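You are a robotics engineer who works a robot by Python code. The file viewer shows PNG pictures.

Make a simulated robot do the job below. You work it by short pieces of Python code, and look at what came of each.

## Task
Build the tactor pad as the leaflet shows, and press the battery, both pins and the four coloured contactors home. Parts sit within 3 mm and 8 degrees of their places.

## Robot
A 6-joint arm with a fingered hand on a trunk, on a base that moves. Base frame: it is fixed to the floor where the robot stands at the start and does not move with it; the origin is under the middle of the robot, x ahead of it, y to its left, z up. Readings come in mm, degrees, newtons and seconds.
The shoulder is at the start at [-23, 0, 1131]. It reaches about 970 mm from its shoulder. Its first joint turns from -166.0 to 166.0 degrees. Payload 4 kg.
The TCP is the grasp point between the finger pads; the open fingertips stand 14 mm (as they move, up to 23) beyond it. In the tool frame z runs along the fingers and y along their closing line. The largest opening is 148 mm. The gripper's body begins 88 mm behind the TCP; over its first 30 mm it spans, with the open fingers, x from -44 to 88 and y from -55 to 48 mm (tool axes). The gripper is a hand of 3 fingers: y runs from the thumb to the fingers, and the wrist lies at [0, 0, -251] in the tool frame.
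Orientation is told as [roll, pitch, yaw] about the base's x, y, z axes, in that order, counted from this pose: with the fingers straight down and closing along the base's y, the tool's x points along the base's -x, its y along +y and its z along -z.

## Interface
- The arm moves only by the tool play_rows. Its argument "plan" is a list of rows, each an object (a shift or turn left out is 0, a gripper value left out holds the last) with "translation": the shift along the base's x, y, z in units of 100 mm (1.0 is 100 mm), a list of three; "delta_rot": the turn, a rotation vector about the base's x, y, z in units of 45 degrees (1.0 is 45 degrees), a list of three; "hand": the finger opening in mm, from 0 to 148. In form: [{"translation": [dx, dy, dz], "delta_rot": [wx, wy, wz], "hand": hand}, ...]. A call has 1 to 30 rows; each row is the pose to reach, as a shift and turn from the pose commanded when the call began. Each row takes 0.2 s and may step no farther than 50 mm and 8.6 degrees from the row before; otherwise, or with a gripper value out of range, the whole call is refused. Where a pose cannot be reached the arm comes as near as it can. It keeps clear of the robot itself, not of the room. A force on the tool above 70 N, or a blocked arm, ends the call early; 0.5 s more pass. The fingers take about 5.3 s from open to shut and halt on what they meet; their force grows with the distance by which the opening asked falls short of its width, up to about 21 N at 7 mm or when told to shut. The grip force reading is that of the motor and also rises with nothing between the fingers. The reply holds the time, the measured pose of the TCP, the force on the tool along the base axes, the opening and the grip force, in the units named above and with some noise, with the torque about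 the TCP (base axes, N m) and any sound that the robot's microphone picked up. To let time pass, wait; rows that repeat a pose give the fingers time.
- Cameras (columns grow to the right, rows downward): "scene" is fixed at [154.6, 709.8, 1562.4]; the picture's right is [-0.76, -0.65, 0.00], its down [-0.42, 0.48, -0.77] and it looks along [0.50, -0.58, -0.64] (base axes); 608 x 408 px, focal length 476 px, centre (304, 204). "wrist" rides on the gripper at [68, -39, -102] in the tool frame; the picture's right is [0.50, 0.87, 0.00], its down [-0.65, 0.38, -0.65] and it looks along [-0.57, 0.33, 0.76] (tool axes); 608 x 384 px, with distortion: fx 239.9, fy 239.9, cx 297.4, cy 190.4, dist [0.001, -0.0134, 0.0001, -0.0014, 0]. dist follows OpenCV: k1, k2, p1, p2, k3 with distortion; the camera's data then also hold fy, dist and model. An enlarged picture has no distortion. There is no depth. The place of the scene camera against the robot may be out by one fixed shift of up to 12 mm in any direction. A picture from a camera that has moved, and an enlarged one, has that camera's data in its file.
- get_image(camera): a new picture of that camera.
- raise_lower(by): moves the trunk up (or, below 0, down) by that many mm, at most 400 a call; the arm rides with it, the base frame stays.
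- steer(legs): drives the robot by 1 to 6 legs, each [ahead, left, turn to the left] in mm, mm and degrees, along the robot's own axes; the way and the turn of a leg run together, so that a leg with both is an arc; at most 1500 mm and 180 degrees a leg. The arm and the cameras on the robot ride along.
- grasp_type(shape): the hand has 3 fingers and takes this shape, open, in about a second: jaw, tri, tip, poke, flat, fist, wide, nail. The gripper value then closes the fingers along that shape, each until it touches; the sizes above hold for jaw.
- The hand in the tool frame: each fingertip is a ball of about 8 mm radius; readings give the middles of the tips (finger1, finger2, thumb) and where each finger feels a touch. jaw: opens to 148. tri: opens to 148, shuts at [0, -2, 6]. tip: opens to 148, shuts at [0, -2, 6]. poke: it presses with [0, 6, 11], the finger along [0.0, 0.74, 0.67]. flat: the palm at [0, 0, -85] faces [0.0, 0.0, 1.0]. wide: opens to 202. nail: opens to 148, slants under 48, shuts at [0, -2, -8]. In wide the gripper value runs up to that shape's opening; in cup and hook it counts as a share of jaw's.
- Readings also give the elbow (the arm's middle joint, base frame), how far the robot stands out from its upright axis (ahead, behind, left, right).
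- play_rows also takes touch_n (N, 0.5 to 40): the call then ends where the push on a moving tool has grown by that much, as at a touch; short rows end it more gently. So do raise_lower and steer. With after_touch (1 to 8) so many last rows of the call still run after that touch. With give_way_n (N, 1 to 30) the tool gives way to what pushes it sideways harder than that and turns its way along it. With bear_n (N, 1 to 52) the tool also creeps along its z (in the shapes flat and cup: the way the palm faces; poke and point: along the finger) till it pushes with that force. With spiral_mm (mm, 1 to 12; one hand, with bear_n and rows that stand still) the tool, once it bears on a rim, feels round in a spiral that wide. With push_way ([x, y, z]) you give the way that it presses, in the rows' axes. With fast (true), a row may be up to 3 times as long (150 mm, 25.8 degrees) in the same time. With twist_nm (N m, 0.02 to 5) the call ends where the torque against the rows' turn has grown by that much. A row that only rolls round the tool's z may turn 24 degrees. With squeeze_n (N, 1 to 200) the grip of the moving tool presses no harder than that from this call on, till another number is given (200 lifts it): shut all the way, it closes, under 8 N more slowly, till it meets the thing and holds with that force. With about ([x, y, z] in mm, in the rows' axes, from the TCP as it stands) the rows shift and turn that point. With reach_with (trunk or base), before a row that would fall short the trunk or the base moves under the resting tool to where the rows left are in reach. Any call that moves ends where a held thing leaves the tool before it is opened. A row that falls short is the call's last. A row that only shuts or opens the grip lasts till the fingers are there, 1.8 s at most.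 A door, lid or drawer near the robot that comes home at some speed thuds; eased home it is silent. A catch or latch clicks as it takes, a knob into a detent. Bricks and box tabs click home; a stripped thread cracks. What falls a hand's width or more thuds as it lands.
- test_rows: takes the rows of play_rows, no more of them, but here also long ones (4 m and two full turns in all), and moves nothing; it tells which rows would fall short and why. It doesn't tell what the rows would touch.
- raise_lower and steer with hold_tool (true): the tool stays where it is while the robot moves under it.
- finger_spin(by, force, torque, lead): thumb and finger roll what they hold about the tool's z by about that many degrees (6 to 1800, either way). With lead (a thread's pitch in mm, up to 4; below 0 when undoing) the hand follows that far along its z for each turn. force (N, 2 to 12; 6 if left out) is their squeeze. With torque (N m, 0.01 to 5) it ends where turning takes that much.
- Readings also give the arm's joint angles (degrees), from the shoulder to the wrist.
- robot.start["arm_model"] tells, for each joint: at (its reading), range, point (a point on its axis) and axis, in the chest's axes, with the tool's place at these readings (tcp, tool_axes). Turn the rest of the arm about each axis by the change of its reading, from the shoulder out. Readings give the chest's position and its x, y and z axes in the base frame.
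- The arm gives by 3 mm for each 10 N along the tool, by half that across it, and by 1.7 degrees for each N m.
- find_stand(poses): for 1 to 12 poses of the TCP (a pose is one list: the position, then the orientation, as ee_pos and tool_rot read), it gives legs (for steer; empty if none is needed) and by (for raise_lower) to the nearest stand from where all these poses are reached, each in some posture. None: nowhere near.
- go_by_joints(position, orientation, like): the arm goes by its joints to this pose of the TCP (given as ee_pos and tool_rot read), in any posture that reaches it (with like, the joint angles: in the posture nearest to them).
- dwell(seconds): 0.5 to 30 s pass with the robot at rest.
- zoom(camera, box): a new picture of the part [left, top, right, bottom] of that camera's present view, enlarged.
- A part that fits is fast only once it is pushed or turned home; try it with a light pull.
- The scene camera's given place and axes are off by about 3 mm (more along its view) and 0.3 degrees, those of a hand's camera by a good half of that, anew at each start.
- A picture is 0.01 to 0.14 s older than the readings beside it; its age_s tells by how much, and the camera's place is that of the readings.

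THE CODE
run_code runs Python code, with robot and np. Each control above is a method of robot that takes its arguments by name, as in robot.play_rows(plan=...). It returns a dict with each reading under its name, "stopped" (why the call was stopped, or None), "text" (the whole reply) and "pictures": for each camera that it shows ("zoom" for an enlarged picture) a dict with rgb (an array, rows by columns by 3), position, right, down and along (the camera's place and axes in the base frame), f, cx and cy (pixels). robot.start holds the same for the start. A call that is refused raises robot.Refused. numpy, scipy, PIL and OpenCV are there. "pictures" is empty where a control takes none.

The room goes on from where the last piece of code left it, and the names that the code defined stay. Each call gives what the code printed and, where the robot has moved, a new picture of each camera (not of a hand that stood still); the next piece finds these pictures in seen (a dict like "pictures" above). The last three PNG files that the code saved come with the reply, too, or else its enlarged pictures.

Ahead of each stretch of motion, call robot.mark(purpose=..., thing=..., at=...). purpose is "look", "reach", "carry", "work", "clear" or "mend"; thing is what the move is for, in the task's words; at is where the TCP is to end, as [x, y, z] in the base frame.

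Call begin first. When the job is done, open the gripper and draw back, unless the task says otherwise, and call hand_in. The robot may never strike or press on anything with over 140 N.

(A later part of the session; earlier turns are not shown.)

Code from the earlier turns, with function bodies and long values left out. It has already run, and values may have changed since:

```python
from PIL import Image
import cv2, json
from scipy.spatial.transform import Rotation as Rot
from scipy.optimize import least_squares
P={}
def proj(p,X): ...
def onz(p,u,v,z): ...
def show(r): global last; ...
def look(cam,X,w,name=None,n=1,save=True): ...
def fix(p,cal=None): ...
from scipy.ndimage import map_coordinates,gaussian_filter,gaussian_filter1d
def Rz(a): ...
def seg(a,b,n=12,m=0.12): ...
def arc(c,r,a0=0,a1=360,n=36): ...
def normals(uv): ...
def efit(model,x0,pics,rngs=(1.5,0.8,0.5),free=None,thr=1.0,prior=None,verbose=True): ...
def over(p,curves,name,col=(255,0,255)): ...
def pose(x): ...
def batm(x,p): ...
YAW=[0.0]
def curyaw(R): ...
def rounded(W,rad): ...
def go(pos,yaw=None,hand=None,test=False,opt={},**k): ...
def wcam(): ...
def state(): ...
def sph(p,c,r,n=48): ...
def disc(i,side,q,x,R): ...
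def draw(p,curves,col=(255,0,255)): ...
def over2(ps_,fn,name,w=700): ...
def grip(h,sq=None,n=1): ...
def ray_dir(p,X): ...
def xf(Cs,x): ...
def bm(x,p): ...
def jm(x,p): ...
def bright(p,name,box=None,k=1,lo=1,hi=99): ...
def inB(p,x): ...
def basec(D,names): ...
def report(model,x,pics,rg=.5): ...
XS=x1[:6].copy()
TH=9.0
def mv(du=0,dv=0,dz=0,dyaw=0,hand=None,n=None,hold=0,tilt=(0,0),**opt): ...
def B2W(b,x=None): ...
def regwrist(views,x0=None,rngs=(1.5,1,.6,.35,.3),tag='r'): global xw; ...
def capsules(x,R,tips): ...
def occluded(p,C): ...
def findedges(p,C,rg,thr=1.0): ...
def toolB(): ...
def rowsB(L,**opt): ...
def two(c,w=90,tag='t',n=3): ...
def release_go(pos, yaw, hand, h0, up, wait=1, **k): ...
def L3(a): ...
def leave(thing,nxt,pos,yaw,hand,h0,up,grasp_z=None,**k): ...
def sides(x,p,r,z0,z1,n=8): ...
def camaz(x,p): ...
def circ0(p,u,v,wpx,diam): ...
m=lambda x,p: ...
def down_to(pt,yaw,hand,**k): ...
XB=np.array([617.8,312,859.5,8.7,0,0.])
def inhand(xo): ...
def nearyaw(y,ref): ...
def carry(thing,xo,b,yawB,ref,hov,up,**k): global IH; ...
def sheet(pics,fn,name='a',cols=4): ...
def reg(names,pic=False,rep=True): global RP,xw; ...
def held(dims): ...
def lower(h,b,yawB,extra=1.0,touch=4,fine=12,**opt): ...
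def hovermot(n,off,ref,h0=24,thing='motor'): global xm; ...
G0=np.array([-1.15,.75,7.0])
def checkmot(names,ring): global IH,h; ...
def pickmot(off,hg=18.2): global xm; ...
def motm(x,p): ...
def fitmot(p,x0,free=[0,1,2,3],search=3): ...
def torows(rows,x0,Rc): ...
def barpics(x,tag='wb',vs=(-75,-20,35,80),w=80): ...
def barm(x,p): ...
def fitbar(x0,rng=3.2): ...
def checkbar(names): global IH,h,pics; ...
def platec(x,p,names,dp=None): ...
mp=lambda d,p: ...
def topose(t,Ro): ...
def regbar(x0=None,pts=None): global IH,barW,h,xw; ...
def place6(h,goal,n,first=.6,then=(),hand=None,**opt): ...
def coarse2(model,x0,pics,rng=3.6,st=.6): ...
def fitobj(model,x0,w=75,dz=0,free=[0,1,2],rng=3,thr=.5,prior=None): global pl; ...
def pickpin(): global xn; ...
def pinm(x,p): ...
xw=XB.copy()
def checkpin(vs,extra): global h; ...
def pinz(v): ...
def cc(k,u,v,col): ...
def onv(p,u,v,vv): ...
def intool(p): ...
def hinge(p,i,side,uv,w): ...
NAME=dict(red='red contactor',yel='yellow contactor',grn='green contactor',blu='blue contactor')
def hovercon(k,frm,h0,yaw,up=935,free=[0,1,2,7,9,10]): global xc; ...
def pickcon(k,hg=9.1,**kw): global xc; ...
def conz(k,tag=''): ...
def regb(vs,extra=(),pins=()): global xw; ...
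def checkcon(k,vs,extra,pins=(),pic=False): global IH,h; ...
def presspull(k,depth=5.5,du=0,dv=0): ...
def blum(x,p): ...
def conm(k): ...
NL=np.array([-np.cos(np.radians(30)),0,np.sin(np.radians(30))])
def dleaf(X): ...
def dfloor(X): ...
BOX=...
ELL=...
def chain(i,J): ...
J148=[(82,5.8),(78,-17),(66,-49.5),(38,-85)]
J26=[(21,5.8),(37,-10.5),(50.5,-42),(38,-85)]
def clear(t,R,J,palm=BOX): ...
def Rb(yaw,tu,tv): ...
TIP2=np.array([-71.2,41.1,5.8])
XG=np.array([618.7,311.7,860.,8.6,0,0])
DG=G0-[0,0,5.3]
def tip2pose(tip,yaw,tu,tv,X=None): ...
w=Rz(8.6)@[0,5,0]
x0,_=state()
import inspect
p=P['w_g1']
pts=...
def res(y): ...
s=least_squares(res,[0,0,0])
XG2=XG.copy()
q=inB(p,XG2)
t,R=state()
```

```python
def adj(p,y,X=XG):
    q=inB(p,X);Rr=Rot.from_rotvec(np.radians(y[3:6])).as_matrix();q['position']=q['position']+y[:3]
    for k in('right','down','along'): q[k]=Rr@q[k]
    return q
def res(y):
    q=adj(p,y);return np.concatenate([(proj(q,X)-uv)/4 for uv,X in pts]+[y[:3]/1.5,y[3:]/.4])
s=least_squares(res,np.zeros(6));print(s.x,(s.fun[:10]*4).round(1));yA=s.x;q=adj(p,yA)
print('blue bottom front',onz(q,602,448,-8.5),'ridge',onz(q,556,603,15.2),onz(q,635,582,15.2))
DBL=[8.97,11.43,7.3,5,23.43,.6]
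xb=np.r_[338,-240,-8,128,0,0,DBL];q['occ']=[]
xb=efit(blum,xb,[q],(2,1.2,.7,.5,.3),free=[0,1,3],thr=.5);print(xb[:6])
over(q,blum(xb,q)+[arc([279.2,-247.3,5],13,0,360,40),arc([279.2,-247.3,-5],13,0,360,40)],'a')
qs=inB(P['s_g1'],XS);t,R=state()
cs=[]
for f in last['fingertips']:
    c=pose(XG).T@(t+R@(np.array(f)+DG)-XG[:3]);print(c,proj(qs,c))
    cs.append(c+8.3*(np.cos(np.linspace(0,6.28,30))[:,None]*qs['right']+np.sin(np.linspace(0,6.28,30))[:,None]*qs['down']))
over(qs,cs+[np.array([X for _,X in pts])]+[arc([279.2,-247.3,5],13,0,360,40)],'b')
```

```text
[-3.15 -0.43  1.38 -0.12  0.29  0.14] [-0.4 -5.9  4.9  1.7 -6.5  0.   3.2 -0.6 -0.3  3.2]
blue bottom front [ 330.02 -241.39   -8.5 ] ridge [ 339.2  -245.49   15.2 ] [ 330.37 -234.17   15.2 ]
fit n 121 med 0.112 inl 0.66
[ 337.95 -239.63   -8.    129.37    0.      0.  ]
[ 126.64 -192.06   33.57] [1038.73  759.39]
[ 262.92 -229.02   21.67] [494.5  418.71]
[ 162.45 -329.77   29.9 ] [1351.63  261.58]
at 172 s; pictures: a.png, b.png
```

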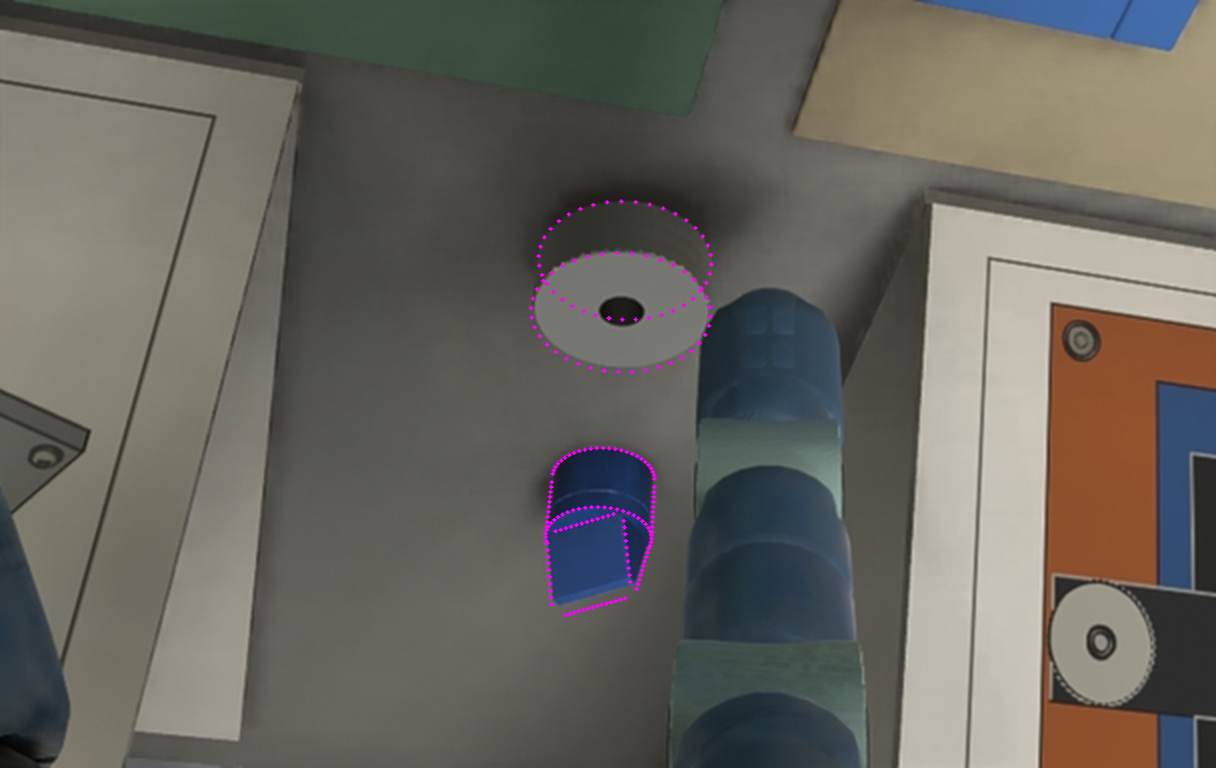

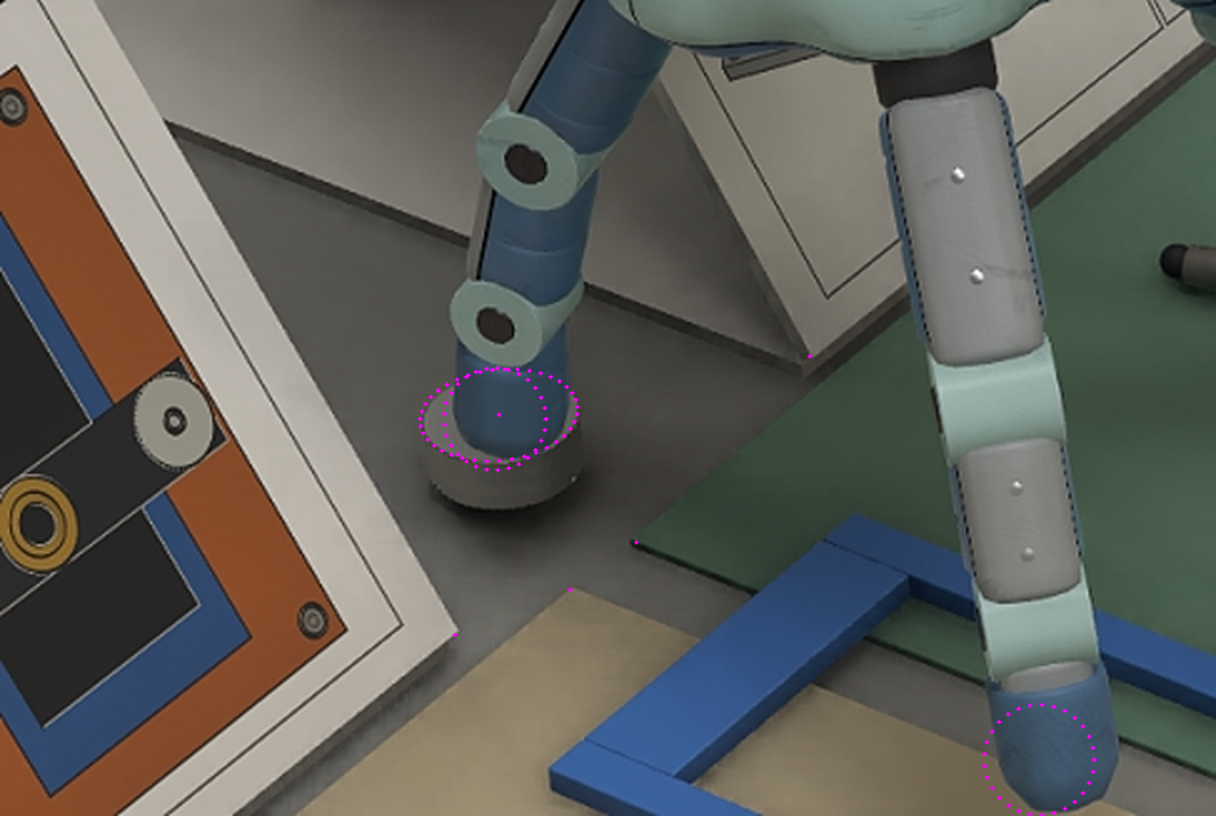

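```python
XG0=XG.copy();XG=XG0.copy();XG[:3]+=Rz(8.6)@np.array([2.8,1.1,-.9])
pk=look('wrist',B2W([300,-245,0],XG),110,'a',n=3)
ps=inB(look('scene',B2W([190,-290,0],XS),420,'b',n=3),XS)
print(onz(qs,1165,260,-4),onz(qs,1210,265,-4))
grid=[seg([u,-400,-7.5],[u,-150,-7.5],26,0) for u in (100,150,200,250)]+[seg([100,v,-7.5],[250,v,-7.5],16,0) for v in (-400,-350,-300,-250,-200,-150)]
over(ps,grid,'b')
pw=look('wrist',B2W([200,-280,0],XG),1000,'c',n=1)
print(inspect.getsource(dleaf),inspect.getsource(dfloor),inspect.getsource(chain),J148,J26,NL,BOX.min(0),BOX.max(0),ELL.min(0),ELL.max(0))
```

```text
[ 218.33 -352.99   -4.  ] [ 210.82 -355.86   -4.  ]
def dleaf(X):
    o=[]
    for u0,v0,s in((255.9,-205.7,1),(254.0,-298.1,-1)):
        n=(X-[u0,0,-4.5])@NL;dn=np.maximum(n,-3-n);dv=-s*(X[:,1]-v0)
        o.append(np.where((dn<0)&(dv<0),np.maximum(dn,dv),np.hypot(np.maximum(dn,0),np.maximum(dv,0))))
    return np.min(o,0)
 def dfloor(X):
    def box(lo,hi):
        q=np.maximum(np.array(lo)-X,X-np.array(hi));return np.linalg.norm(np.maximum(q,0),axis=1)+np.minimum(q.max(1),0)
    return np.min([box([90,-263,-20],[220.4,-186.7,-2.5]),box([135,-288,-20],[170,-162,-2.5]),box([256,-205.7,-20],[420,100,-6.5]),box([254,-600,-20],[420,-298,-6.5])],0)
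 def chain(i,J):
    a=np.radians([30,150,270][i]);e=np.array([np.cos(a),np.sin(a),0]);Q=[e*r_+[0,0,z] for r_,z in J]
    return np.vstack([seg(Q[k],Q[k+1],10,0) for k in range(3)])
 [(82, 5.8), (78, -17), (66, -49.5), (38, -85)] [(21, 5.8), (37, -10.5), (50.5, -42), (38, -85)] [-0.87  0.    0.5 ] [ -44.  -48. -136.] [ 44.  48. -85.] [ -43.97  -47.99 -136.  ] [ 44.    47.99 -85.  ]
at 172 s; pictures: a.png, b.png, c.png
```

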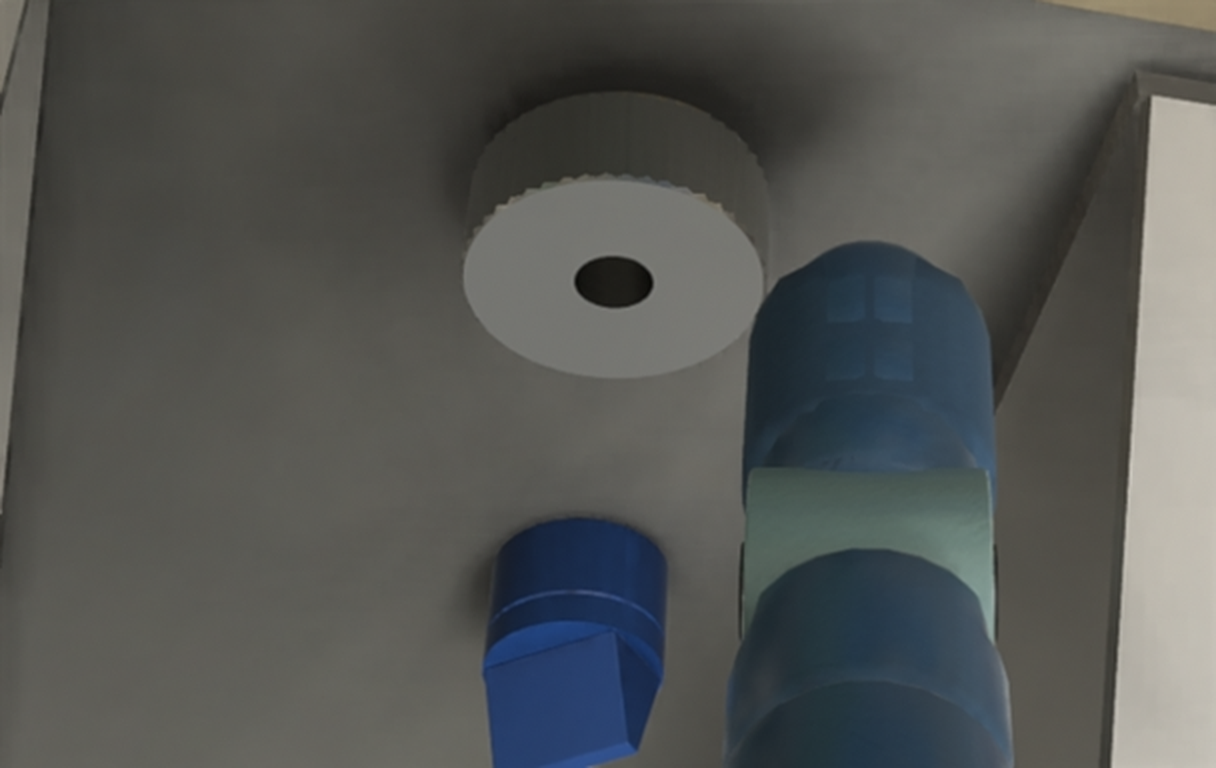

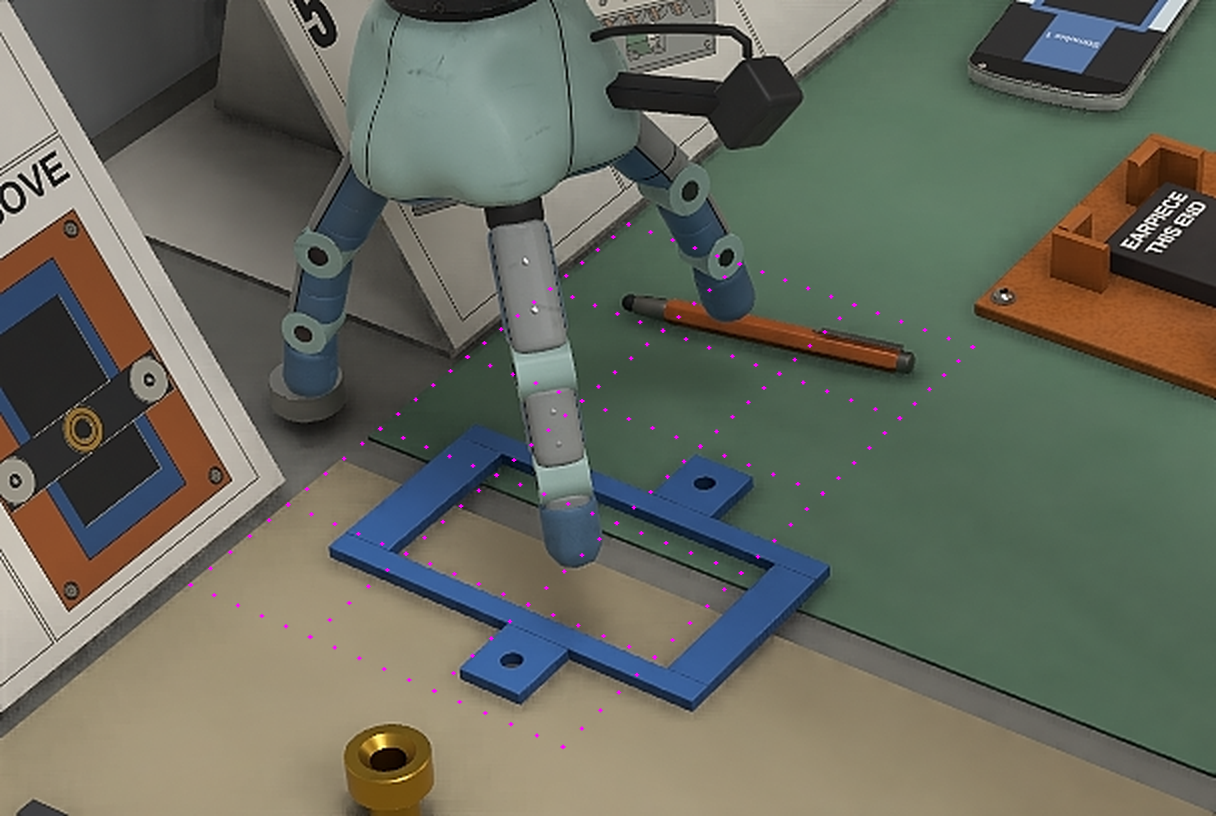

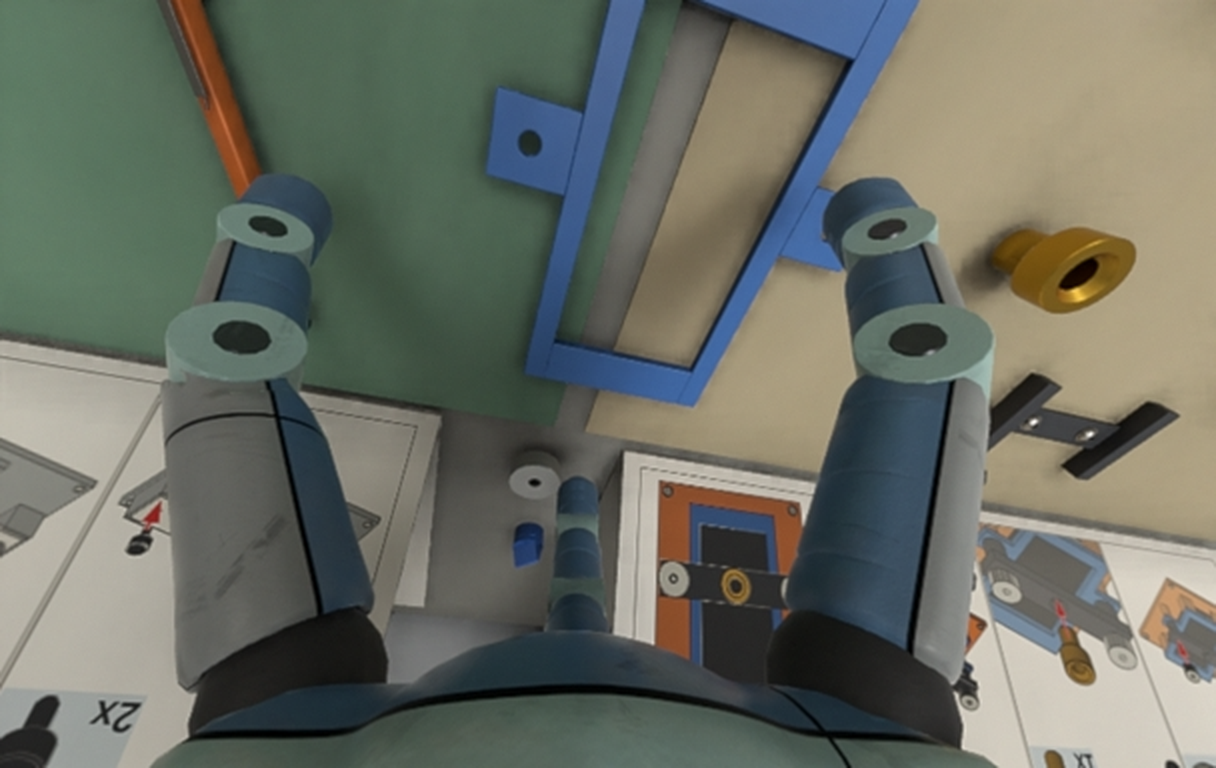

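```python
SA,SB=onz(ps,625,302,-3),onz(ps,912,362,-3);print(SA,SB,'brass',onz(ps,388,748,25))
KN=np.array([279.2,-247.3])
def dseg(X,a,b):
    s=np.clip((X-a)@(b-a)/((b-a)@(b-a)),0,1);return np.linalg.norm(X-a-s[:,None]*(b-a),axis=1)
def dknob(X):
    dr=np.linalg.norm(X[:,:2]-KN,axis=1)-13;dz=X[:,2]-5
    return np.where((dr<0)&(dz<0),np.maximum(dr,dz),np.hypot(np.maximum(dr,0),np.maximum(dz,0)))
def clear2(t,R,J,palm=BOX):
    F=np.vstack([chain(i,J) for i in range(3)])@R.T+t
    return np.r_[clear(t,R,J,palm),dseg(F,SA,SB).min()-4.7-9,dknob(F).min()-9]
def best(tip,J=J148,yaws=range(-60,11,4),tus=range(-15,22,3),tvs=range(-4,25,2),n=3):
    T=np.array([np.cos(np.radians(150))*J[0][0],np.sin(np.radians(150))*J[0][0],J[0][1]]);o=[]
    for y in yaws:
        for tu in tus:
            for tv in tvs:
                R=Rb(y,tu,tv);c=clear2(np.array(tip)-R@T,R,J)
                F=np.vstack([chain(i,J)[:1] for i in (0,2)])@R.T+np.array(tip)-R@T
                o.append((min(c[0],c[1],c[2],c[3]*1.5,c[5],(F[:,2].min()-1)*1.5),y,tu,tv,c.round(1)))
    o.sort(key=lambda a:-a[0]);return o[:n]
for tip in [(355,-228,1.5),(330,-245,1.5),(308,-259,1.5),(297,-271,1.5),(281,-274,1.5)]:
    print(tip)
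    for a in best(tip): print('   ',a)
print('grasp')
for b in [(262,-274),(265,-274),(268,-274),(262,-270),(262,-278),(260,-265)]:
    o=[]
    for y in range(-70,0,2):
        c=clear2(np.r_[b,1+5.8],Rb(y,0,0),J26);o.append((min(c[0],c[1],c[2],c[3],c[5],c[6]),y,c.round(1)))
    o.sort(key=lambda a:-a[0]);print(b,o[0])
```

```text
[ 217.74 -352.2    -3.  ] [ 110.25 -375.27   -3.  ] brass [120.87 -94.21  25.  ]
(355, -228, 1.5)
    (np.float64(2.952567532311548), -32, 12, 8, array([  3. ,  15.4, 102.9,  15. ,   1. ,  45.3,  46.3]))
    (np.float64(2.9284035263067096), -36, 15, 8, array([  2.9,  21. , 101.3,  15. ,   1. ,  53.2,  43.8]))
    (np.float64(2.833987257005191), -40, 18, 8, array([ 2.8, 19.8, 99.6,  7.2,  1. , 61.8, 42.2]))
(330, -245, 1.5)
    (np.float64(15.369249839332818), -48, 18, 8, array([ 15.4,  27.4, 117.4,  10.4,   1. ,  67.2,  28.7]))
    (np.float64(15.113799955056892), -32, 6, 8, array([ 15.1,  35.1, 123.4,  23.9,   1. ,  30.6,  28.7]))
    (np.float64(14.593730438192582), -40, 12, 10, array([ 14.6,  31.1, 120.1,  24.5,   1. ,  49. ,  28.8]))
(308, -259, 1.5)
    (np.float64(24.13196533323497), -40, 6, 10, array([ 24.1,  25.7, 138.3,  22.1,   1. ,  42.5,   9.1]))
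    (np.float64(23.822863616888526), -32, 3, 10, array([ 23.8,  26. , 138. ,  20.2,   1. ,  26. ,   9.1]))
    (np.float64(23.781080070023165), -44, 9, 10, array([ 23.8,  23.8, 136. ,  15.9,   1. ,  51. ,   9.1]))
(297, -271, 1.5)
    (np.float64(24.710841101518582), -8, -15, 12, array([ 24.9,  24.7, 134.2,  19.1,   1. ,  42.6,   7.1]))
    (np.float64(24.139568318237245), -16, -12, 14, array([ 24.3,  24.1, 137. ,  19.5,   1. ,  36.4,   7.3]))
    (np.float64(23.744228210312336), -4, -15, 10, array([ 25.6,  23.7, 133.2,  17.1,   1. ,  43.7,   7. ]))
(281, -274, 1.5)
    (np.float64(19.21477358442839), -28, -15, 18, array([ 21.3,  19.2, 152.4,  16.6,   1. ,  50.1,   3.5]))
    (np.float64(19.21477358442839), -8, -15, 24, array([ 21. ,  19.2, 130. ,  16.6,   1. ,  57.7,   4. ]))
    (np.float64(19.214773584428386), -24, -15, 20, array([ 20.5,  19.2, 149.7,  16.6,   1. ,  51.8,   3.7]))
grasp
(262, -274) (np.float64(1.84424619578202), -44, array([  5. ,   1.8, 113.3,   4.7,   0.5,  44.8,   1.9]))
(265, -274) (np.float64(-0.438660073435587), -42, array([  3.6,  -0.4, 110.4,   3. ,   0.5,  45.4,  -0.2]))
(268, -274) (np.float64(-2.6278722962287056), -40, array([  2.4,  -2.6, 107.5,   2.2,   0.5,  46.2,  -2.3]))
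(262, -270) (np.float64(2.9815426622897725), -38, array([  7.3,   3. , 113.2,   5.8,   0.5,  46.9,   3.3]))
(262, -278) (np.float64(-0.7435317502381888), -44, array([  3.9,  -0.7, 112. ,   2.4,   0.5,  41.3,   3. ]))
(260, -265) (np.float64(1.7367870843955906), -48, array([  9.7,   8.9, 112. ,  13.8,   0.5,  53.6,   1.7]))
at 172 s; pictures: none, as the robot has not moved
```

```python
q=inB(P['w_g1'],XG);t,R=state()
tipB=lambda: pose(XG).T@(state()[0]+state()[1]@(TIP2+DG)-XG[:3])
c=tipB();print(c,proj(q,c),'px/mm',np.linalg.norm(proj(q,c+q['right'])-proj(q,c)))
BL=np.array([337.5,-239.6]);BY=128.5
def dblue(X,b=None,y=None):
    b=BL if b is None else b;y=BY if y is None else y
    a=np.radians(np.arange(0,360,12));S=[np.c_[9*np.cos(a),9*np.sin(a),a*0+z] for z in (-8,-4,0,3.5)]
    for f in np.linspace(0,1,5): S.append(np.array([[l,s*(5*(1-f)+.6*f),3.5+12*f] for l in np.linspace(-7.3,7.3,5) for s in(-1,1)]))
    S=np.vstack(S)@Rz(y).T+np.r_[b,0];return np.linalg.norm(X[:,None]-S[None],axis=2).min()
def cl3(tip,y,tu,tv):
    R=Rb(y,tu,tv);t=np.array(tip,float)-R@TIP2;F=np.vstack([chain(i,J148) for i in range(3)])@R.T+t
    return np.r_[clear2(t,R,J148),dblue(F)-8.5,F[0,2],F[60,2],clear(t,R,J148,ELL)[0]]
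tip=np.r_[BL+20*np.array([np.cos(np.radians(40)),np.sin(np.radians(40))]),2.5];print(tip)
o=[]
for y in range(-50,1,2):
    for tu in range(-6,20,2):
        for tv in range(0,12):
            c=cl3(tip,y,tu,tv);o.append((min(c[0],c[1],c[3],c[9]-1+1,c[8]-1+1),y,tu,tv,c.round(1)))
o.sort(key=lambda a:-a[0])
for a in o[:14]: print(a)
```

```text
[ 260.78 -230.49   23.02] [774.42 344.21] px/mm 7.686151501560971
[ 352.82 -226.74    2.5 ]
(np.float64(4.678834207385933), -38, 18, 9, array([  4.7,  25.2, 102.7,  11. ,   2. ,  58.6,  44.5,   2.1,  46.7,   6.4,   4.8]))
(np.float64(4.282643346848446), -36, 16, 8, array([  4.3,  23.6, 104. ,  14.2,   2. ,  54.4,  45.1,   2.1,  41.3,   4.5,   4.7]))
(np.float64(4.178842479253262), -38, 18, 8, array([  5.4,  24.7, 103.4,   9.7,   2. ,  58.6,  44.3,   2. ,  44.8,   4.2,   4.6]))
(np.float64(3.7468166073069256), -38, 16, 7, array([  3.8,  22.9, 103. ,   9.5,   2. ,  58.7,  44.2,   2. ,  40. ,   3.7,   3. ]))
(np.float64(3.722640715570975), -40, 18, 8, array([  3.7,  22.4, 101.8,   6.6,   2. ,  63.1,  43.8,   2. ,  45.6,   5.8,   3. ]))
(np.float64(3.712151752052876), -38, 18, 10, array([  3.7,  25.7, 102. ,  12.4,   2. ,  58.6,  44.7,   2.1,  48.5,   8.7,   4.4]))
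(np.float64(3.6497314441772346), -34, 14, 9, array([  3.6,  21.4, 103.8,  14.2,   2. ,  50.2,  46.3,   2.1,  39.9,   7.3,   2.9]))
(np.float64(3.587475753591371), -40, 18, 9, array([  3.6,  22.8, 101. ,   8.2,   2. ,  63.1,  44. ,   2.1,  47.4,   8.1,   3.1]))
(np.float64(3.565673935676301), -34, 14, 8, array([  3.6,  20.6, 104.5,  14.2,   2. ,  50.1,  46. ,   2.1,  37.9,   5.1,   4. ]))
(np.float64(3.5631318676634756), -40, 18, 7, array([  3.6,  21.9, 102.4,   5.1,   2. ,  63. ,  43.6,   2. ,  43.7,   3.6,   4.3]))
(np.float64(3.550268009816847), -32, 12, 7, array([  3.6,  17.2, 105.5,  14.2,   2. ,  46.1,  47. ,   2.1,  32.7,   3.9,   3.7]))
(np.float64(3.541712681213454), -36, 16, 9, array([  3.5,  24.3, 103.3,  14.2,   2. ,  54.3,  45.3,   2.1,  43.2,   6.7,   4.2]))
(np.float64(3.4691290165832243), -28, 10, 7, array([  3.5,  12.6, 104.5,  14.2,   2. ,  38.9,  49.7,   2.1,  29.3,   4.1,   5.2]))
(np.float64(3.402319689603246), -36, 16, 10, array([  3.4,  25. , 102.6,  14.2,   2. ,  54.4,  45.5,   2.1,  45.1,   8.9,   3. ]))
at 172 s; pictures: none, as the robot has not moved
```

```python
from scipy.interpolate import PchipInterpolator
def curtip():
    t,R=state();Rr=pose(XG).T@R
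    s=least_squares(lambda a:Rot.from_matrix(Rb(*a)@Rr.T).as_rotvec(),[-25,5,5]);return np.r_[tipB(),s.x]
def tippath(W,step=5):
    W=np.array([curtip()]+[list(w) for w in W],float);s=np.r_[0,np.cumsum(np.linalg.norm(np.diff(W[:,:3],axis=0),axis=1))]
    return W[0],PchipInterpolator(s,W)(np.linspace(0,s[-1],int(np.ceil(s[-1]/step))+1)[1:])
def tiprows(Q):
    x0,Rc=state();return torows([list(tip2pose(a[:3],*a[3:]))+[None] for a in Q],x0,Rc)
w0,Q=tippath([(300,-224,20.5,-24,7,6.5),(325,-219.3,13.5,-30,12,7.6),(338,-218.2,9,-32,13,8),(346.5,-220.5,5.3,-32,13,8),(351.3,-224.6,2.8,-32,13,8)]);print(w0)
for a in Q: print(a.round(1),cl3(a[:3],*a[3:]).round(1))
print(robot.test_rows(plan=tiprows(Q))['text'])
```

```text
[ 260.78 -230.49   23.02  -15.32    0.13    4.87]
[ 265.6 -229.7   23.   -16.3    0.9    5.1] [ 65.6  14.2 181.9  29.4  22.5  34.9  11.2  58.2  35.7  30.5  74.1]
[ 270.4 -229.    22.8  -17.4    1.7    5.3] [ 61.   12.9 178.3  28.8  22.4  35.7  10.3  53.7  36.6  29.6  69.8]
[ 275.2 -228.2   22.6  -18.4    2.5    5.5] [ 56.3  12.1 174.7  28.1  22.1  36.6   9.8  49.3  37.4  28.6  65.4]
[ 280.  -227.4   22.3  -19.5    3.4    5.7] [ 51.6  11.7 171.   27.4  21.9  37.6   9.6  44.7  38.3  27.6  61.1]
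[ 284.7 -226.6   22.   -20.5    4.2    5.9] [ 46.9  11.7 167.4  26.7  21.5  38.7   9.9  40.3  39.2  26.6  56.7]
[ 289.4 -225.8   21.6  -21.6    5.     6. ] [ 42.2  11.8 163.8  25.9  21.1  39.9  10.7  35.8  40.1  25.6  52.3]
[ 294.1 -225.    21.1  -22.6    5.9    6.2] [ 37.4  12.1 160.2  25.1  20.6  41.3  12.1  31.5  41.   24.6  48.1]
[ 298.8 -224.2   20.6  -23.7    6.8    6.4] [ 32.6  12.6 156.6  24.2  20.2  42.7  14.2  27.2  41.9  23.6  44.4]
[ 303.4 -223.4   20.   -24.8    7.7    6.6] [ 27.8  13.  153.   23.2  19.5  44.4  16.7  23.1  42.9  22.5  40.5]
[ 308.  -222.4   19.   -26.     8.7    6.9] [ 22.8  13.7 149.3  21.8  18.5  46.1  19.5  19.1  43.6  21.   35.8]
[ 312.5 -221.4   17.6  -27.2    9.8    7.1] [ 17.6  14.4 145.5  20.1  17.2  48.   22.7  15.5  44.1  19.3  31.3]
[ 317.1 -220.5   16.1  -28.3   10.7    7.3] [ 13.3  15.4 141.2  18.4  15.7  49.9  26.   12.3  44.4  17.5  27. ]
[ 321.6 -219.7   14.6  -29.3   11.6    7.5] [ 11.8  16.2 136.2  16.7  14.1  51.5  29.6   9.5  44.5  15.9  22.7]
[ 326.2 -219.2   13.1  -30.2   12.1    7.6] [ 10.   16.9 131.2  15.1  12.7  52.8  33.4   7.1  44.3  14.7  18.6]
[ 330.7 -218.6   11.6  -31.1   12.6    7.8] [  8.1  17.5 126.1  13.6  11.2  54.2  37.3   5.6  44.1  13.6  14.8]
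[ 335.3 -218.3   10.   -31.9   12.9    8. ] [  6.1  18.1 121.1  12.1   9.6  55.1  41.2   5.2  43.4  12.3  11.6]
[ 339.7 -218.3    8.3  -32.    13.     8. ] [  4.3  19.1 116.4  10.8   7.8  54.7  44.9   4.8  41.8  10.7   8.8]
[ 344.1 -219.5    6.4  -32.    13.     8. ] [  3.5  21.1 112.2  10.2   5.9  53.1  48.2   4.   39.9   8.8   5.9]
[ 348.  -221.4    4.6  -32.    13.     8. ] [  2.3  23.8 108.6  10.5   4.1  51.1  47.6   3.5  38.1   6.9   4. ]
[ 351.3 -224.6    2.8  -32.    13.     8. ] [  3.2  19.4 106.1  12.4   2.3  48.   46.9   2.4  36.3   5.2   4.1]
every row is in reach
fingertips at the last pose, as now bent (base frame): [[872.0, 196.0, 897.0], [1000.0, 143.0, 864.0], [886.0, 58.0, 867.0]]
at 172 s; pictures: scene, wrist
```

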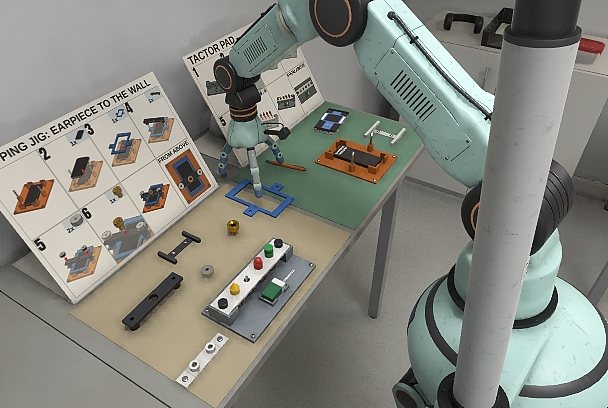

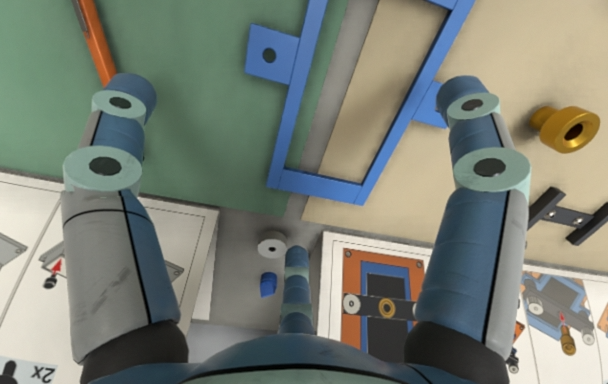

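```python
w0,Q=tippath([(300,-224,20.5,-25,8,6.8),(325,-219.3,13.5,-32,14,8.2),(338,-218.3,9,-34.5,15.5,8.6),(346.5,-220.7,5.5,-34.5,15.5,8.6),(351.3,-224.6,2.8,-34.5,15.5,8.6)])
C=np.array([cl3(a[:3],*a[3:]) for a in Q]);print(C[-5:].round(1))
assert C[:,0].min()>2.8
robot.mark(purpose='reach',thing=NAME['blu'],at=L3(tip2pose(Q[-1,:3],*Q[-1,3:])[0]))
r=show(robot.play_rows(plan=tiprows(Q),touch_n=3));YAW[0]=curyaw(state()[1]);print(curtip())
pw=inB(look('wrist',B2W([320,-245,0],XG),170,'w_g2',n=3,save=False),XG)
c=tipB();ring=lambda p,c,r_:c+r_*(np.cos(np.linspace(0,6.28,30))[:,None]*p['right']+np.sin(np.linspace(0,6.28,30))[:,None]*p['down'])
over(pw,blum(np.r_[BL,-8,BY,0,0,DBL],pw)+[arc(np.r_[KN,5],13,0,360,40),ring(pw,c,8.5)],'a')
```

```text
[[  7.1  20.2 120.3  12.1   9.6  60.6  41.1   4.9  48.5  12.6  11.3]
 [  5.3  21.3 115.7  10.9   7.9  60.2  44.8   4.8  47.1  11.1   8.7]
 [  4.6  23.4 111.5  10.5   6.1  58.4  48.1   3.9  45.3   9.3   6.2]
 [  3.6  26.1 107.9  10.7   4.3  56.3  47.1   3.3  43.5   7.4   4.2]
 [  3.7  23.5 105.2  12.4   2.3  53.2  45.8   2.4  41.5   5.5   4.6]]
time: 176.4 | ee_pos: [920.5, 133.4, 883.9] | tool_rot: [8.1, 15.5, -24.4] | force: [0.1, 0.2, 0.0] | ft_torque: [0.01, -0.01, 0.01] | grip_width: 147.6 | finger_force: 0.0 | shape: jaw | fingertips: [[71.2, 40.8, 6.1], [-70.5, 41.3, 6.3], [0.1, -82.5, 6.4]] | joint angles: [3.6, 66.9, 0.0, 34.5, 13.6, 83.2, -71.1] | joints allow a turn about the tool's z of: [240.0, -100.0] | robot x, y, heading: [280.7, 121.4, -0.1]
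[ 349.3  -223.41    4.89  -34.01   15.27    8.57]
at 176 s; pictures: scene, wrist, a.png
```

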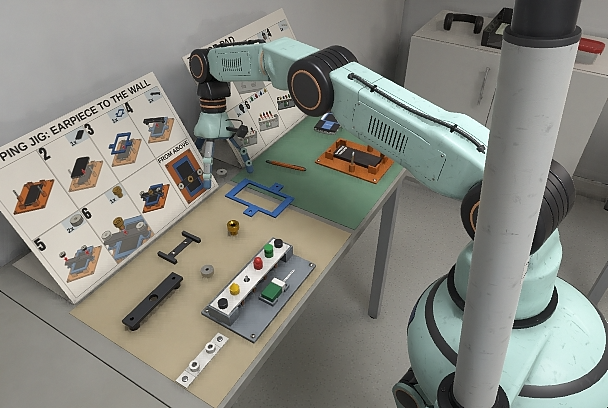

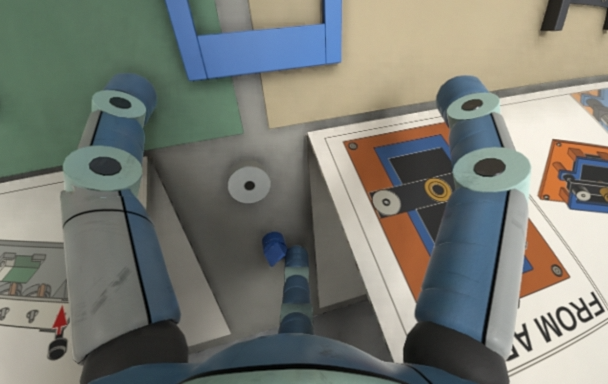

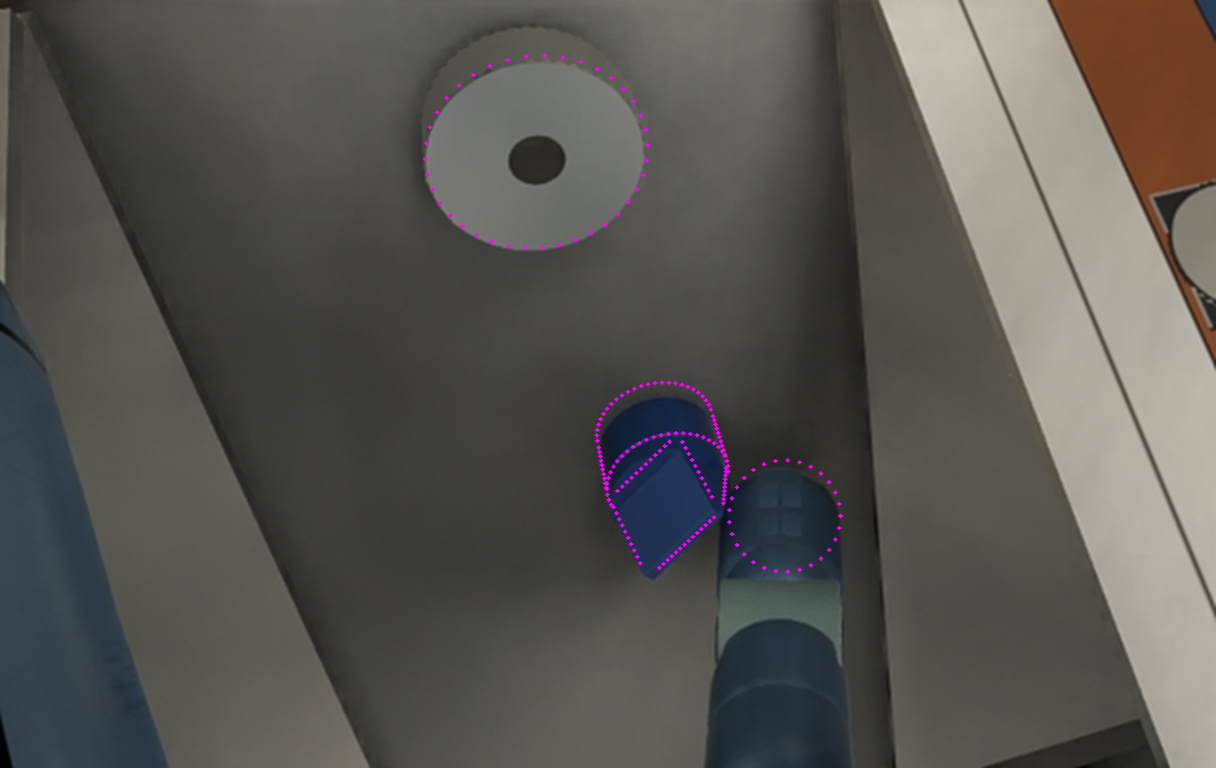

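```python
print(r['stopped'],r['text'][:200])
def knm(x,p):
    a=camaz(x,p);return xf([arc([0,0,0],12.6,a+100,a+260,30),arc([0,0,0],3.3,0,360,20),arc([0,0,-10],13,a-70,a+70,24)],x)
pb=inB(look('wrist',B2W([342,-235,3],XG),70,'w_b',n=4,save=False),XG);pb['occ']=[]
pk=inB(look('wrist',B2W([270,-245,0],XG),130,'w_k',n=3,save=False),XG);pk['occ']=[]
xk=efit(knm,np.r_[KN,5,0,0,0],[pk],(1.5,1,.6,.4),free=[0,1,2]);print(xk)
xb=efit(blum,np.r_[339.5,-239.6,-9,BY,0,0,DBL],[pb],(1.5,1,.6,.4,.3),free=[0,1,2,3],thr=.5);print(xb[:6])
pb['big']=(np.clip(pb['big']/110.,0,1)**.8*255).astype(np.uint8)
over(pb,blum(xb,pb)+[ring(pb,c,8.5)],'a');over(pk,knm(xk,pk)+[np.array([X for _,X in pts])],'b')
```

```text
None time: 176.4
ee_pos: [920.5, 133.4, 883.9]
tool_rot: [8.1, 15.5, -24.4]
force: [0.1, 0.2, 0.0]
ft_torque: [0.01, -0.01, 0.01]
grip_width: 147.6
finger_force: 0.0
shape: jaw
fingertips: [[71.2, 40.8, 6.
fit n 73 med 0.064 inl 1.0
[ 279.75 -247.63    5.31    0.      0.      0.  ]
fit n 120 med 0.047 inl 0.88
[ 339.36 -239.66   -6.59  128.68    0.      0.  ]
at 176 s; pictures: a.png, b.png
```

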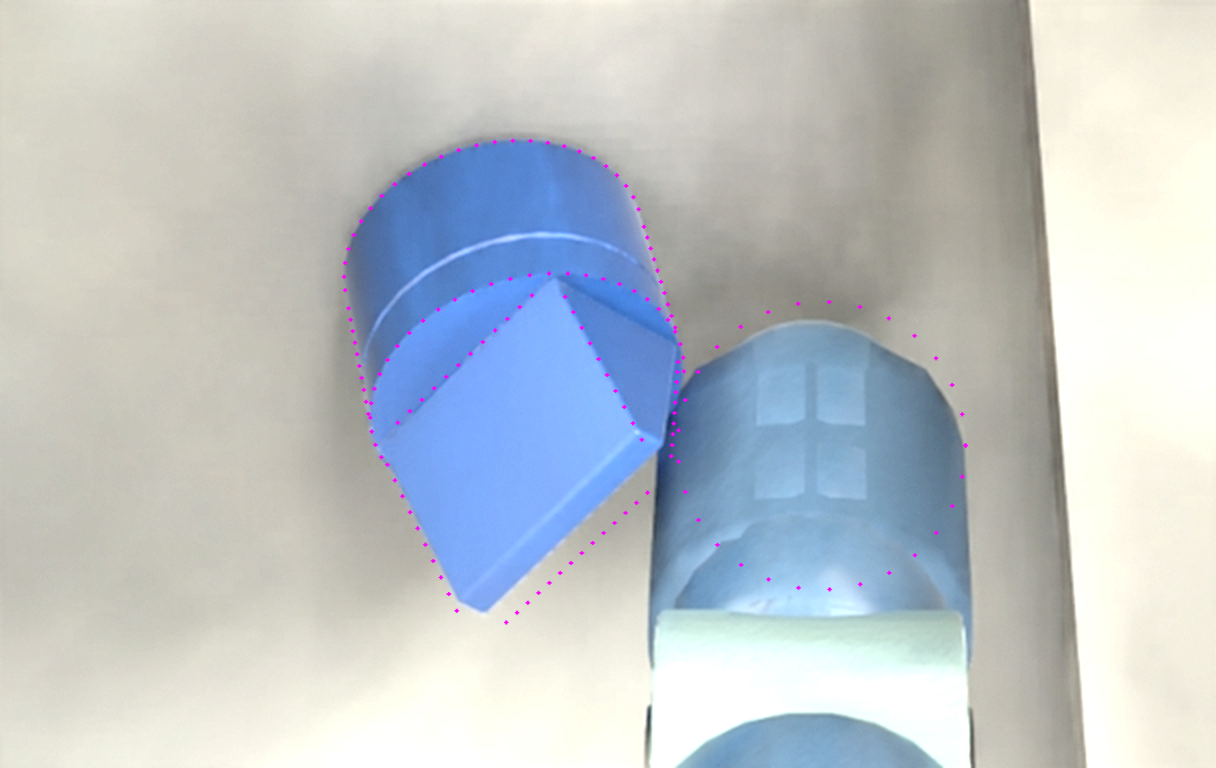

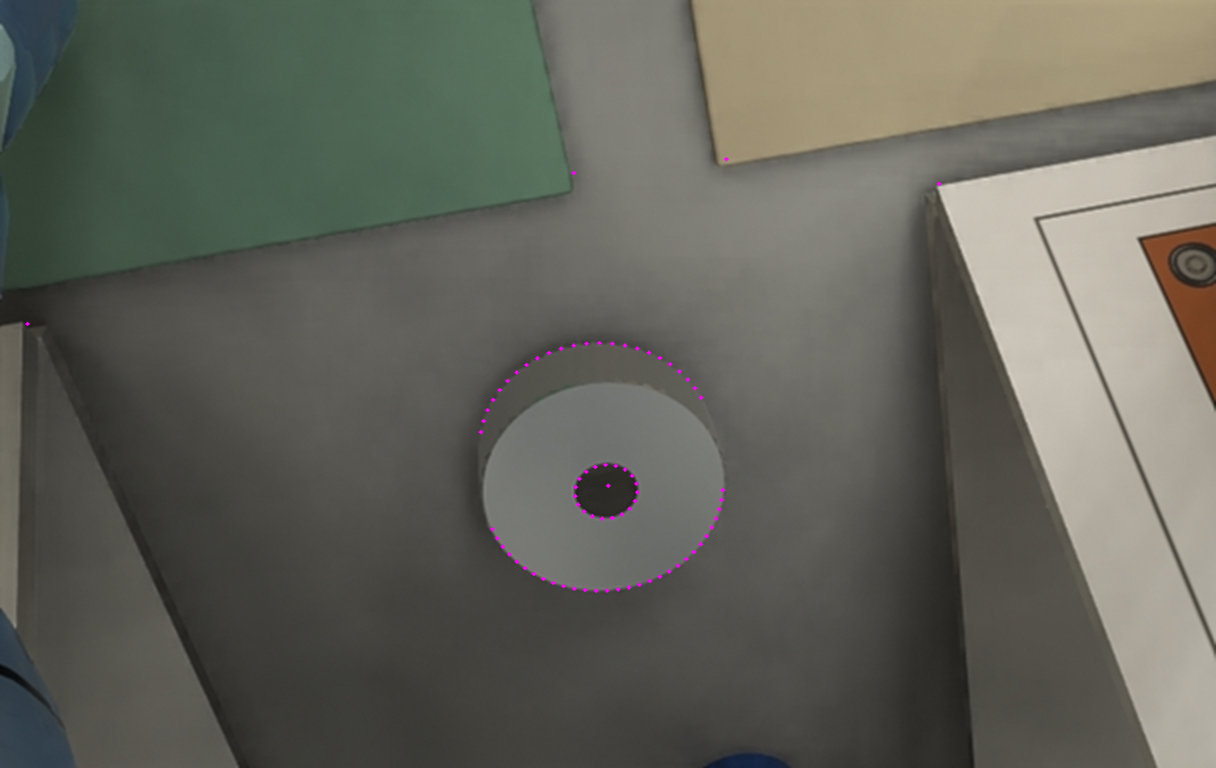

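```python
pb=inB(P['w_b'],XG);pb['occ']=[];q1=adj(P['w_g1'],yA,XG0);q1['occ']=[]
x_=np.r_[339.8,-239.6,-7.5,BY,0,0,8.97,11.43,7.3,5,21.5,.8]
x_=efit(blum,x_,[pb],(.8,.5,.3),free=[0,1,2,3],thr=.5);x_=efit(blum,x_,[pb],(.4,.3,.25),free=[0,1,2,3,8,9,10,11],thr=.5);print(x_)
DBL=list(x_[6:]);print(efit(blum,x_-np.r_[2,np.zeros(11)],[q1],(1.5,.8,.5,.3),free=[0,1,2,3],thr=.5)[:4])
for z in(-6.5,-7.5,-8.5): print(z,[efit(blum,np.r_[x_[:2],z,x_[3:]],[p_],(2,1.2,.8,.5,.3),free=[0,1,3],thr=.5,verbose=False)[:2] for p_ in(pb,q1)])
t,R=state();DT=R.T@pose(XG)@(-1.05*pb['right']+1.2*pb['down']);print(DT)
tipV=lambda: tipB()+pose(XG).T@state()[1]@DT
print(tipV())
def sim(b,path,k=.35,D=17.5):
    b=np.array(b,float)
    for a0,a1 in zip(path[:-1],path[1:]):
        for f in np.linspace(0,1,21)[1:]:
            p_=a0+(a1-a0)*f;d=(a1-a0)/20;n=b-p_;L=np.linalg.norm(n)
            if L<D: n/=L;tt=np.array([-n[1],n[0]]);b=b+n*(D-L)+np.clip(k*(d@tt),-(D-L),D-L)*tt
    n=b-path[-1];return b,np.degrees(np.arctan2(n[1],n[0]))%360
off=(tipV()-tipB())[:2]
W=[(350.3,-227.5,3.6,-34,15,8.5),(347.5,-234,3,-33.5,13,8.4),(340,-244,3,-32.5,10,8.2)]
w0,Q=tippath(W,4);path=np.vstack([w0[:2],Q[:,:2]])+off
for i,a in enumerate(Q): print(a.round(1),cl3(a[:3],*a[3:]).round(1)[[0,1,5,6,9,10]],sim(x_[:2],path[:i+2],0),sim(x_[:2],path[:i+2],.45))
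```

```text
fit n 132 med 0.028 inl 0.92
fit n 132 med 0.025 inl 1.0
[ 339.2  -239.68   -6.42  129.59    0.      0.      8.97   11.43    7.27    4.79   21.13    1.  ]
fit n 132 med 0.077 inl 0.88
[ 339.88 -239.49   -9.29  129.12]
-6.5 [array([ 339.28, -239.67]), array([ 335.75, -240.32])]
-7.5 [array([ 340.24, -239.61]), array([ 337.22, -239.79])]
-8.5 [array([ 341.17, -239.54]), array([ 338.73, -239.61])]
[-1.31 -0.46 -0.79]
[ 350.22 -224.67    5.22]
[ 350.3 -226.6    3.8  -34.    15.1    8.5] [ 5.4 23.3 50.2 48.1  6.4  6.3] (array([ 338.73, -240.17]), np.float64(224.7076734866049)) (array([ 339.12, -240.55]), np.float64(226.48746698974313))
[ 349.8 -229.8    3.3  -33.9   14.5    8.5] [ 5.2 22.9 46.8 50.2  6.3  6.9] (array([ 336.89, -241.79]), np.float64(217.86816840262227)) (array([ 337.9 , -242.98]), np.float64(222.98692084436487))
[ 348.1 -232.9    3.   -33.6   13.4    8.4] [ 5.2 23.9 42.9 47.9  7.   8.3] (array([ 334.28, -243.63]), np.float64(212.61411874876782)) (array([ 335.77, -245.62]), np.float64(220.77073065257176))
[ 346.4 -235.9    3.   -33.3   12.4    8.4] [ 6.1 25.4 39.5 45.7  7.7  8.9] (array([ 331.74, -245.09]), np.float64(206.98924908279452)) (array([ 333.66, -248.07]), np.float64(218.6235421640022))
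[ 344.5 -238.7    3.   -33.1   11.6    8.3] [ 7.  27.  36.2 43.5  8.4  8.9] (array([ 329.1 , -246.25]), np.float64(201.02160895884958)) (array([ 331.4 , -250.42]), np.float64(216.64881584673913))
[ 342.4 -241.4    3.   -32.8   10.8    8.3] [ 7.3 28.9 33.2 41.1  9.   8.7] (array([ 326.37, -247.13]), np.float64(194.70541368133624)) (array([ 328.95, -252.71]), np.float64(214.92742964303247))
[ 340.  -244.     3.   -32.5   10.     8.2] [ 8.  29.4 30.3 38.6  9.6  8.9] (array([ 323.59, -247.69]), np.float64(187.98094411288156)) (array([ 326.32, -254.92]), np.float64(213.5064772416061))
at 176 s; pictures: none, as the robot has not moved
```

```python
xb=np.r_[340.2,-239.6,-7.5,129.5,0,0,DBL]
def seeblue(b0,rng=5):
    global xb,pb
    pb=inB(look('wrist',B2W([b0[0]-5,b0[1]+3,3],XG),110,'w_b',n=3,save=False),XG);t,R=state()
    pb['occ']=capsules(pose(XG).T@(t-XG[:3]),pose(XG).T@R,last['fingertips'])
    im=pb['big'].astype(float);m=((im[...,2]>1.75*im[...,1])&(im[...,2]>2.3*im[...,0])&(im[...,2]>25)).astype(np.uint8)
    n,lab,st,ce=cv2.connectedComponentsWithStats(m);e=proj(pb,[b0[0],b0[1],2]);i=1+np.argmax([st[j,4]/(1+(np.linalg.norm(ce[j]-e)/80)**4) for j in range(1,n)]);c=onz(pb,*ce[i],1.)
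    y=np.r_[c[:2],-7.5,xb[3:]];y=efit(lambda x,p:blum(x,p)[:4],y,[pb],(1.5,1,.6,.4),free=[0,1],thr=.5,verbose=False)
    g=np.log(20+gaussian_filter(im,(1.5,1.5,0)));gy,gx=np.gradient(g,axis=(0,1));S=[]
    for a in range(0,180,3):
        z=y.copy();z[3]=a;pb.pop('_cw',None);Cs=blum(z,pb)[4:];nn=np.vstack([normals(proj(pb,C)) for C in Cs]);u,v=proj(pb,np.vstack(Cs)).round().astype(int).T
        S.append(np.sqrt(np.linalg.norm(gx[v,u]*nn[:,:1]+gy[v,u]*nn[:,1:],axis=1)).sum())
    y[3]=3*np.argmax(S);pb.pop('_cw',None);xb=efit(blum,y,[pb],(.6,.4,.3),free=[0,1,3],thr=.5)
    tv_=tipV();d=xb[:2]-tv_[:2];print('blue',xb[:4],'tip',tv_,'dist',np.linalg.norm(d).round(2),'normal',(np.degrees(np.arctan2(d[1],d[0]))%360).round(1),'free z',efit(blum,xb,[pb],(.4,.3),free=[0,1,2,3],thr=.5,verbose=False)[:3])
    p_=dict(pb);p_['big']=(np.clip(pb['big']/140.,0,1)**.8*255).astype(np.uint8);over(p_,blum(xb,pb)+[ring(pb,tv_,8.5),arc(np.r_[KN,5],13,0,360,40)],'a')
W=[(350.2,-227.5,3.6,-34,15,8.5),(347.3,-234,3,-33.5,13,8.4),(342.5,-240.5,3,-32.8,10.8,8.3)]
w0,Q=tippath(W,4);path=np.vstack([w0[:2],Q[:,:2]])+off;print(sim(xb[:2],path,0),sim(xb[:2],path,.45))
robot.mark(purpose='work',thing=NAME['blu'],at=L3(tip2pose((279,-272,3),-32,0,7)[0]))
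r=show(robot.play_rows(plan=tiprows(Q),touch_n=3));YAW[0]=curyaw(state()[1]);print(r['stopped'],curtip())
seeblue(sim(xb[:2],path,.3)[0])
```

```text
(array([ 327.48, -248.98]), np.float64(204.37824425498437)) (array([ 330.63, -253.71]), np.float64(223.06128644085467))
time: 177.9 | ee_pos: [915.8, 114.6, 880.5] | tool_rot: [4.6, 12.6, -23.7] | force: [-0.3, 0.1, -0.4] | ft_torque: [-0.01, 0.01, -0.02] | grip_width: 147.6 | finger_force: 0.1 | shape: jaw | fingertips: [[71.2, 40.8, 6.1], [-70.5, 41.3, 6.3], [0.1, -82.5, 6.4]] | joint angles: [3.7, 63.8, 0.0, 40.5, 9.4, 78.8, -72.1] | joints allow a turn about the tool's z of: [240.0, -100.0] | robot x, y, heading: [280.7, 121.4, -0.1]
None [ 342.69 -239.63    1.55  -33.01   10.79    8.22]
fit n 120 med 0.132 inl 0.86
blue [ 324.94 -251.12   -7.5   120.68] tip [ 343.63 -240.85    1.99] dist 21.32 normal 208.8 free z [ 324.42 -251.23   -6.97]
at 178 s; pictures: scene, wrist, a.png
```

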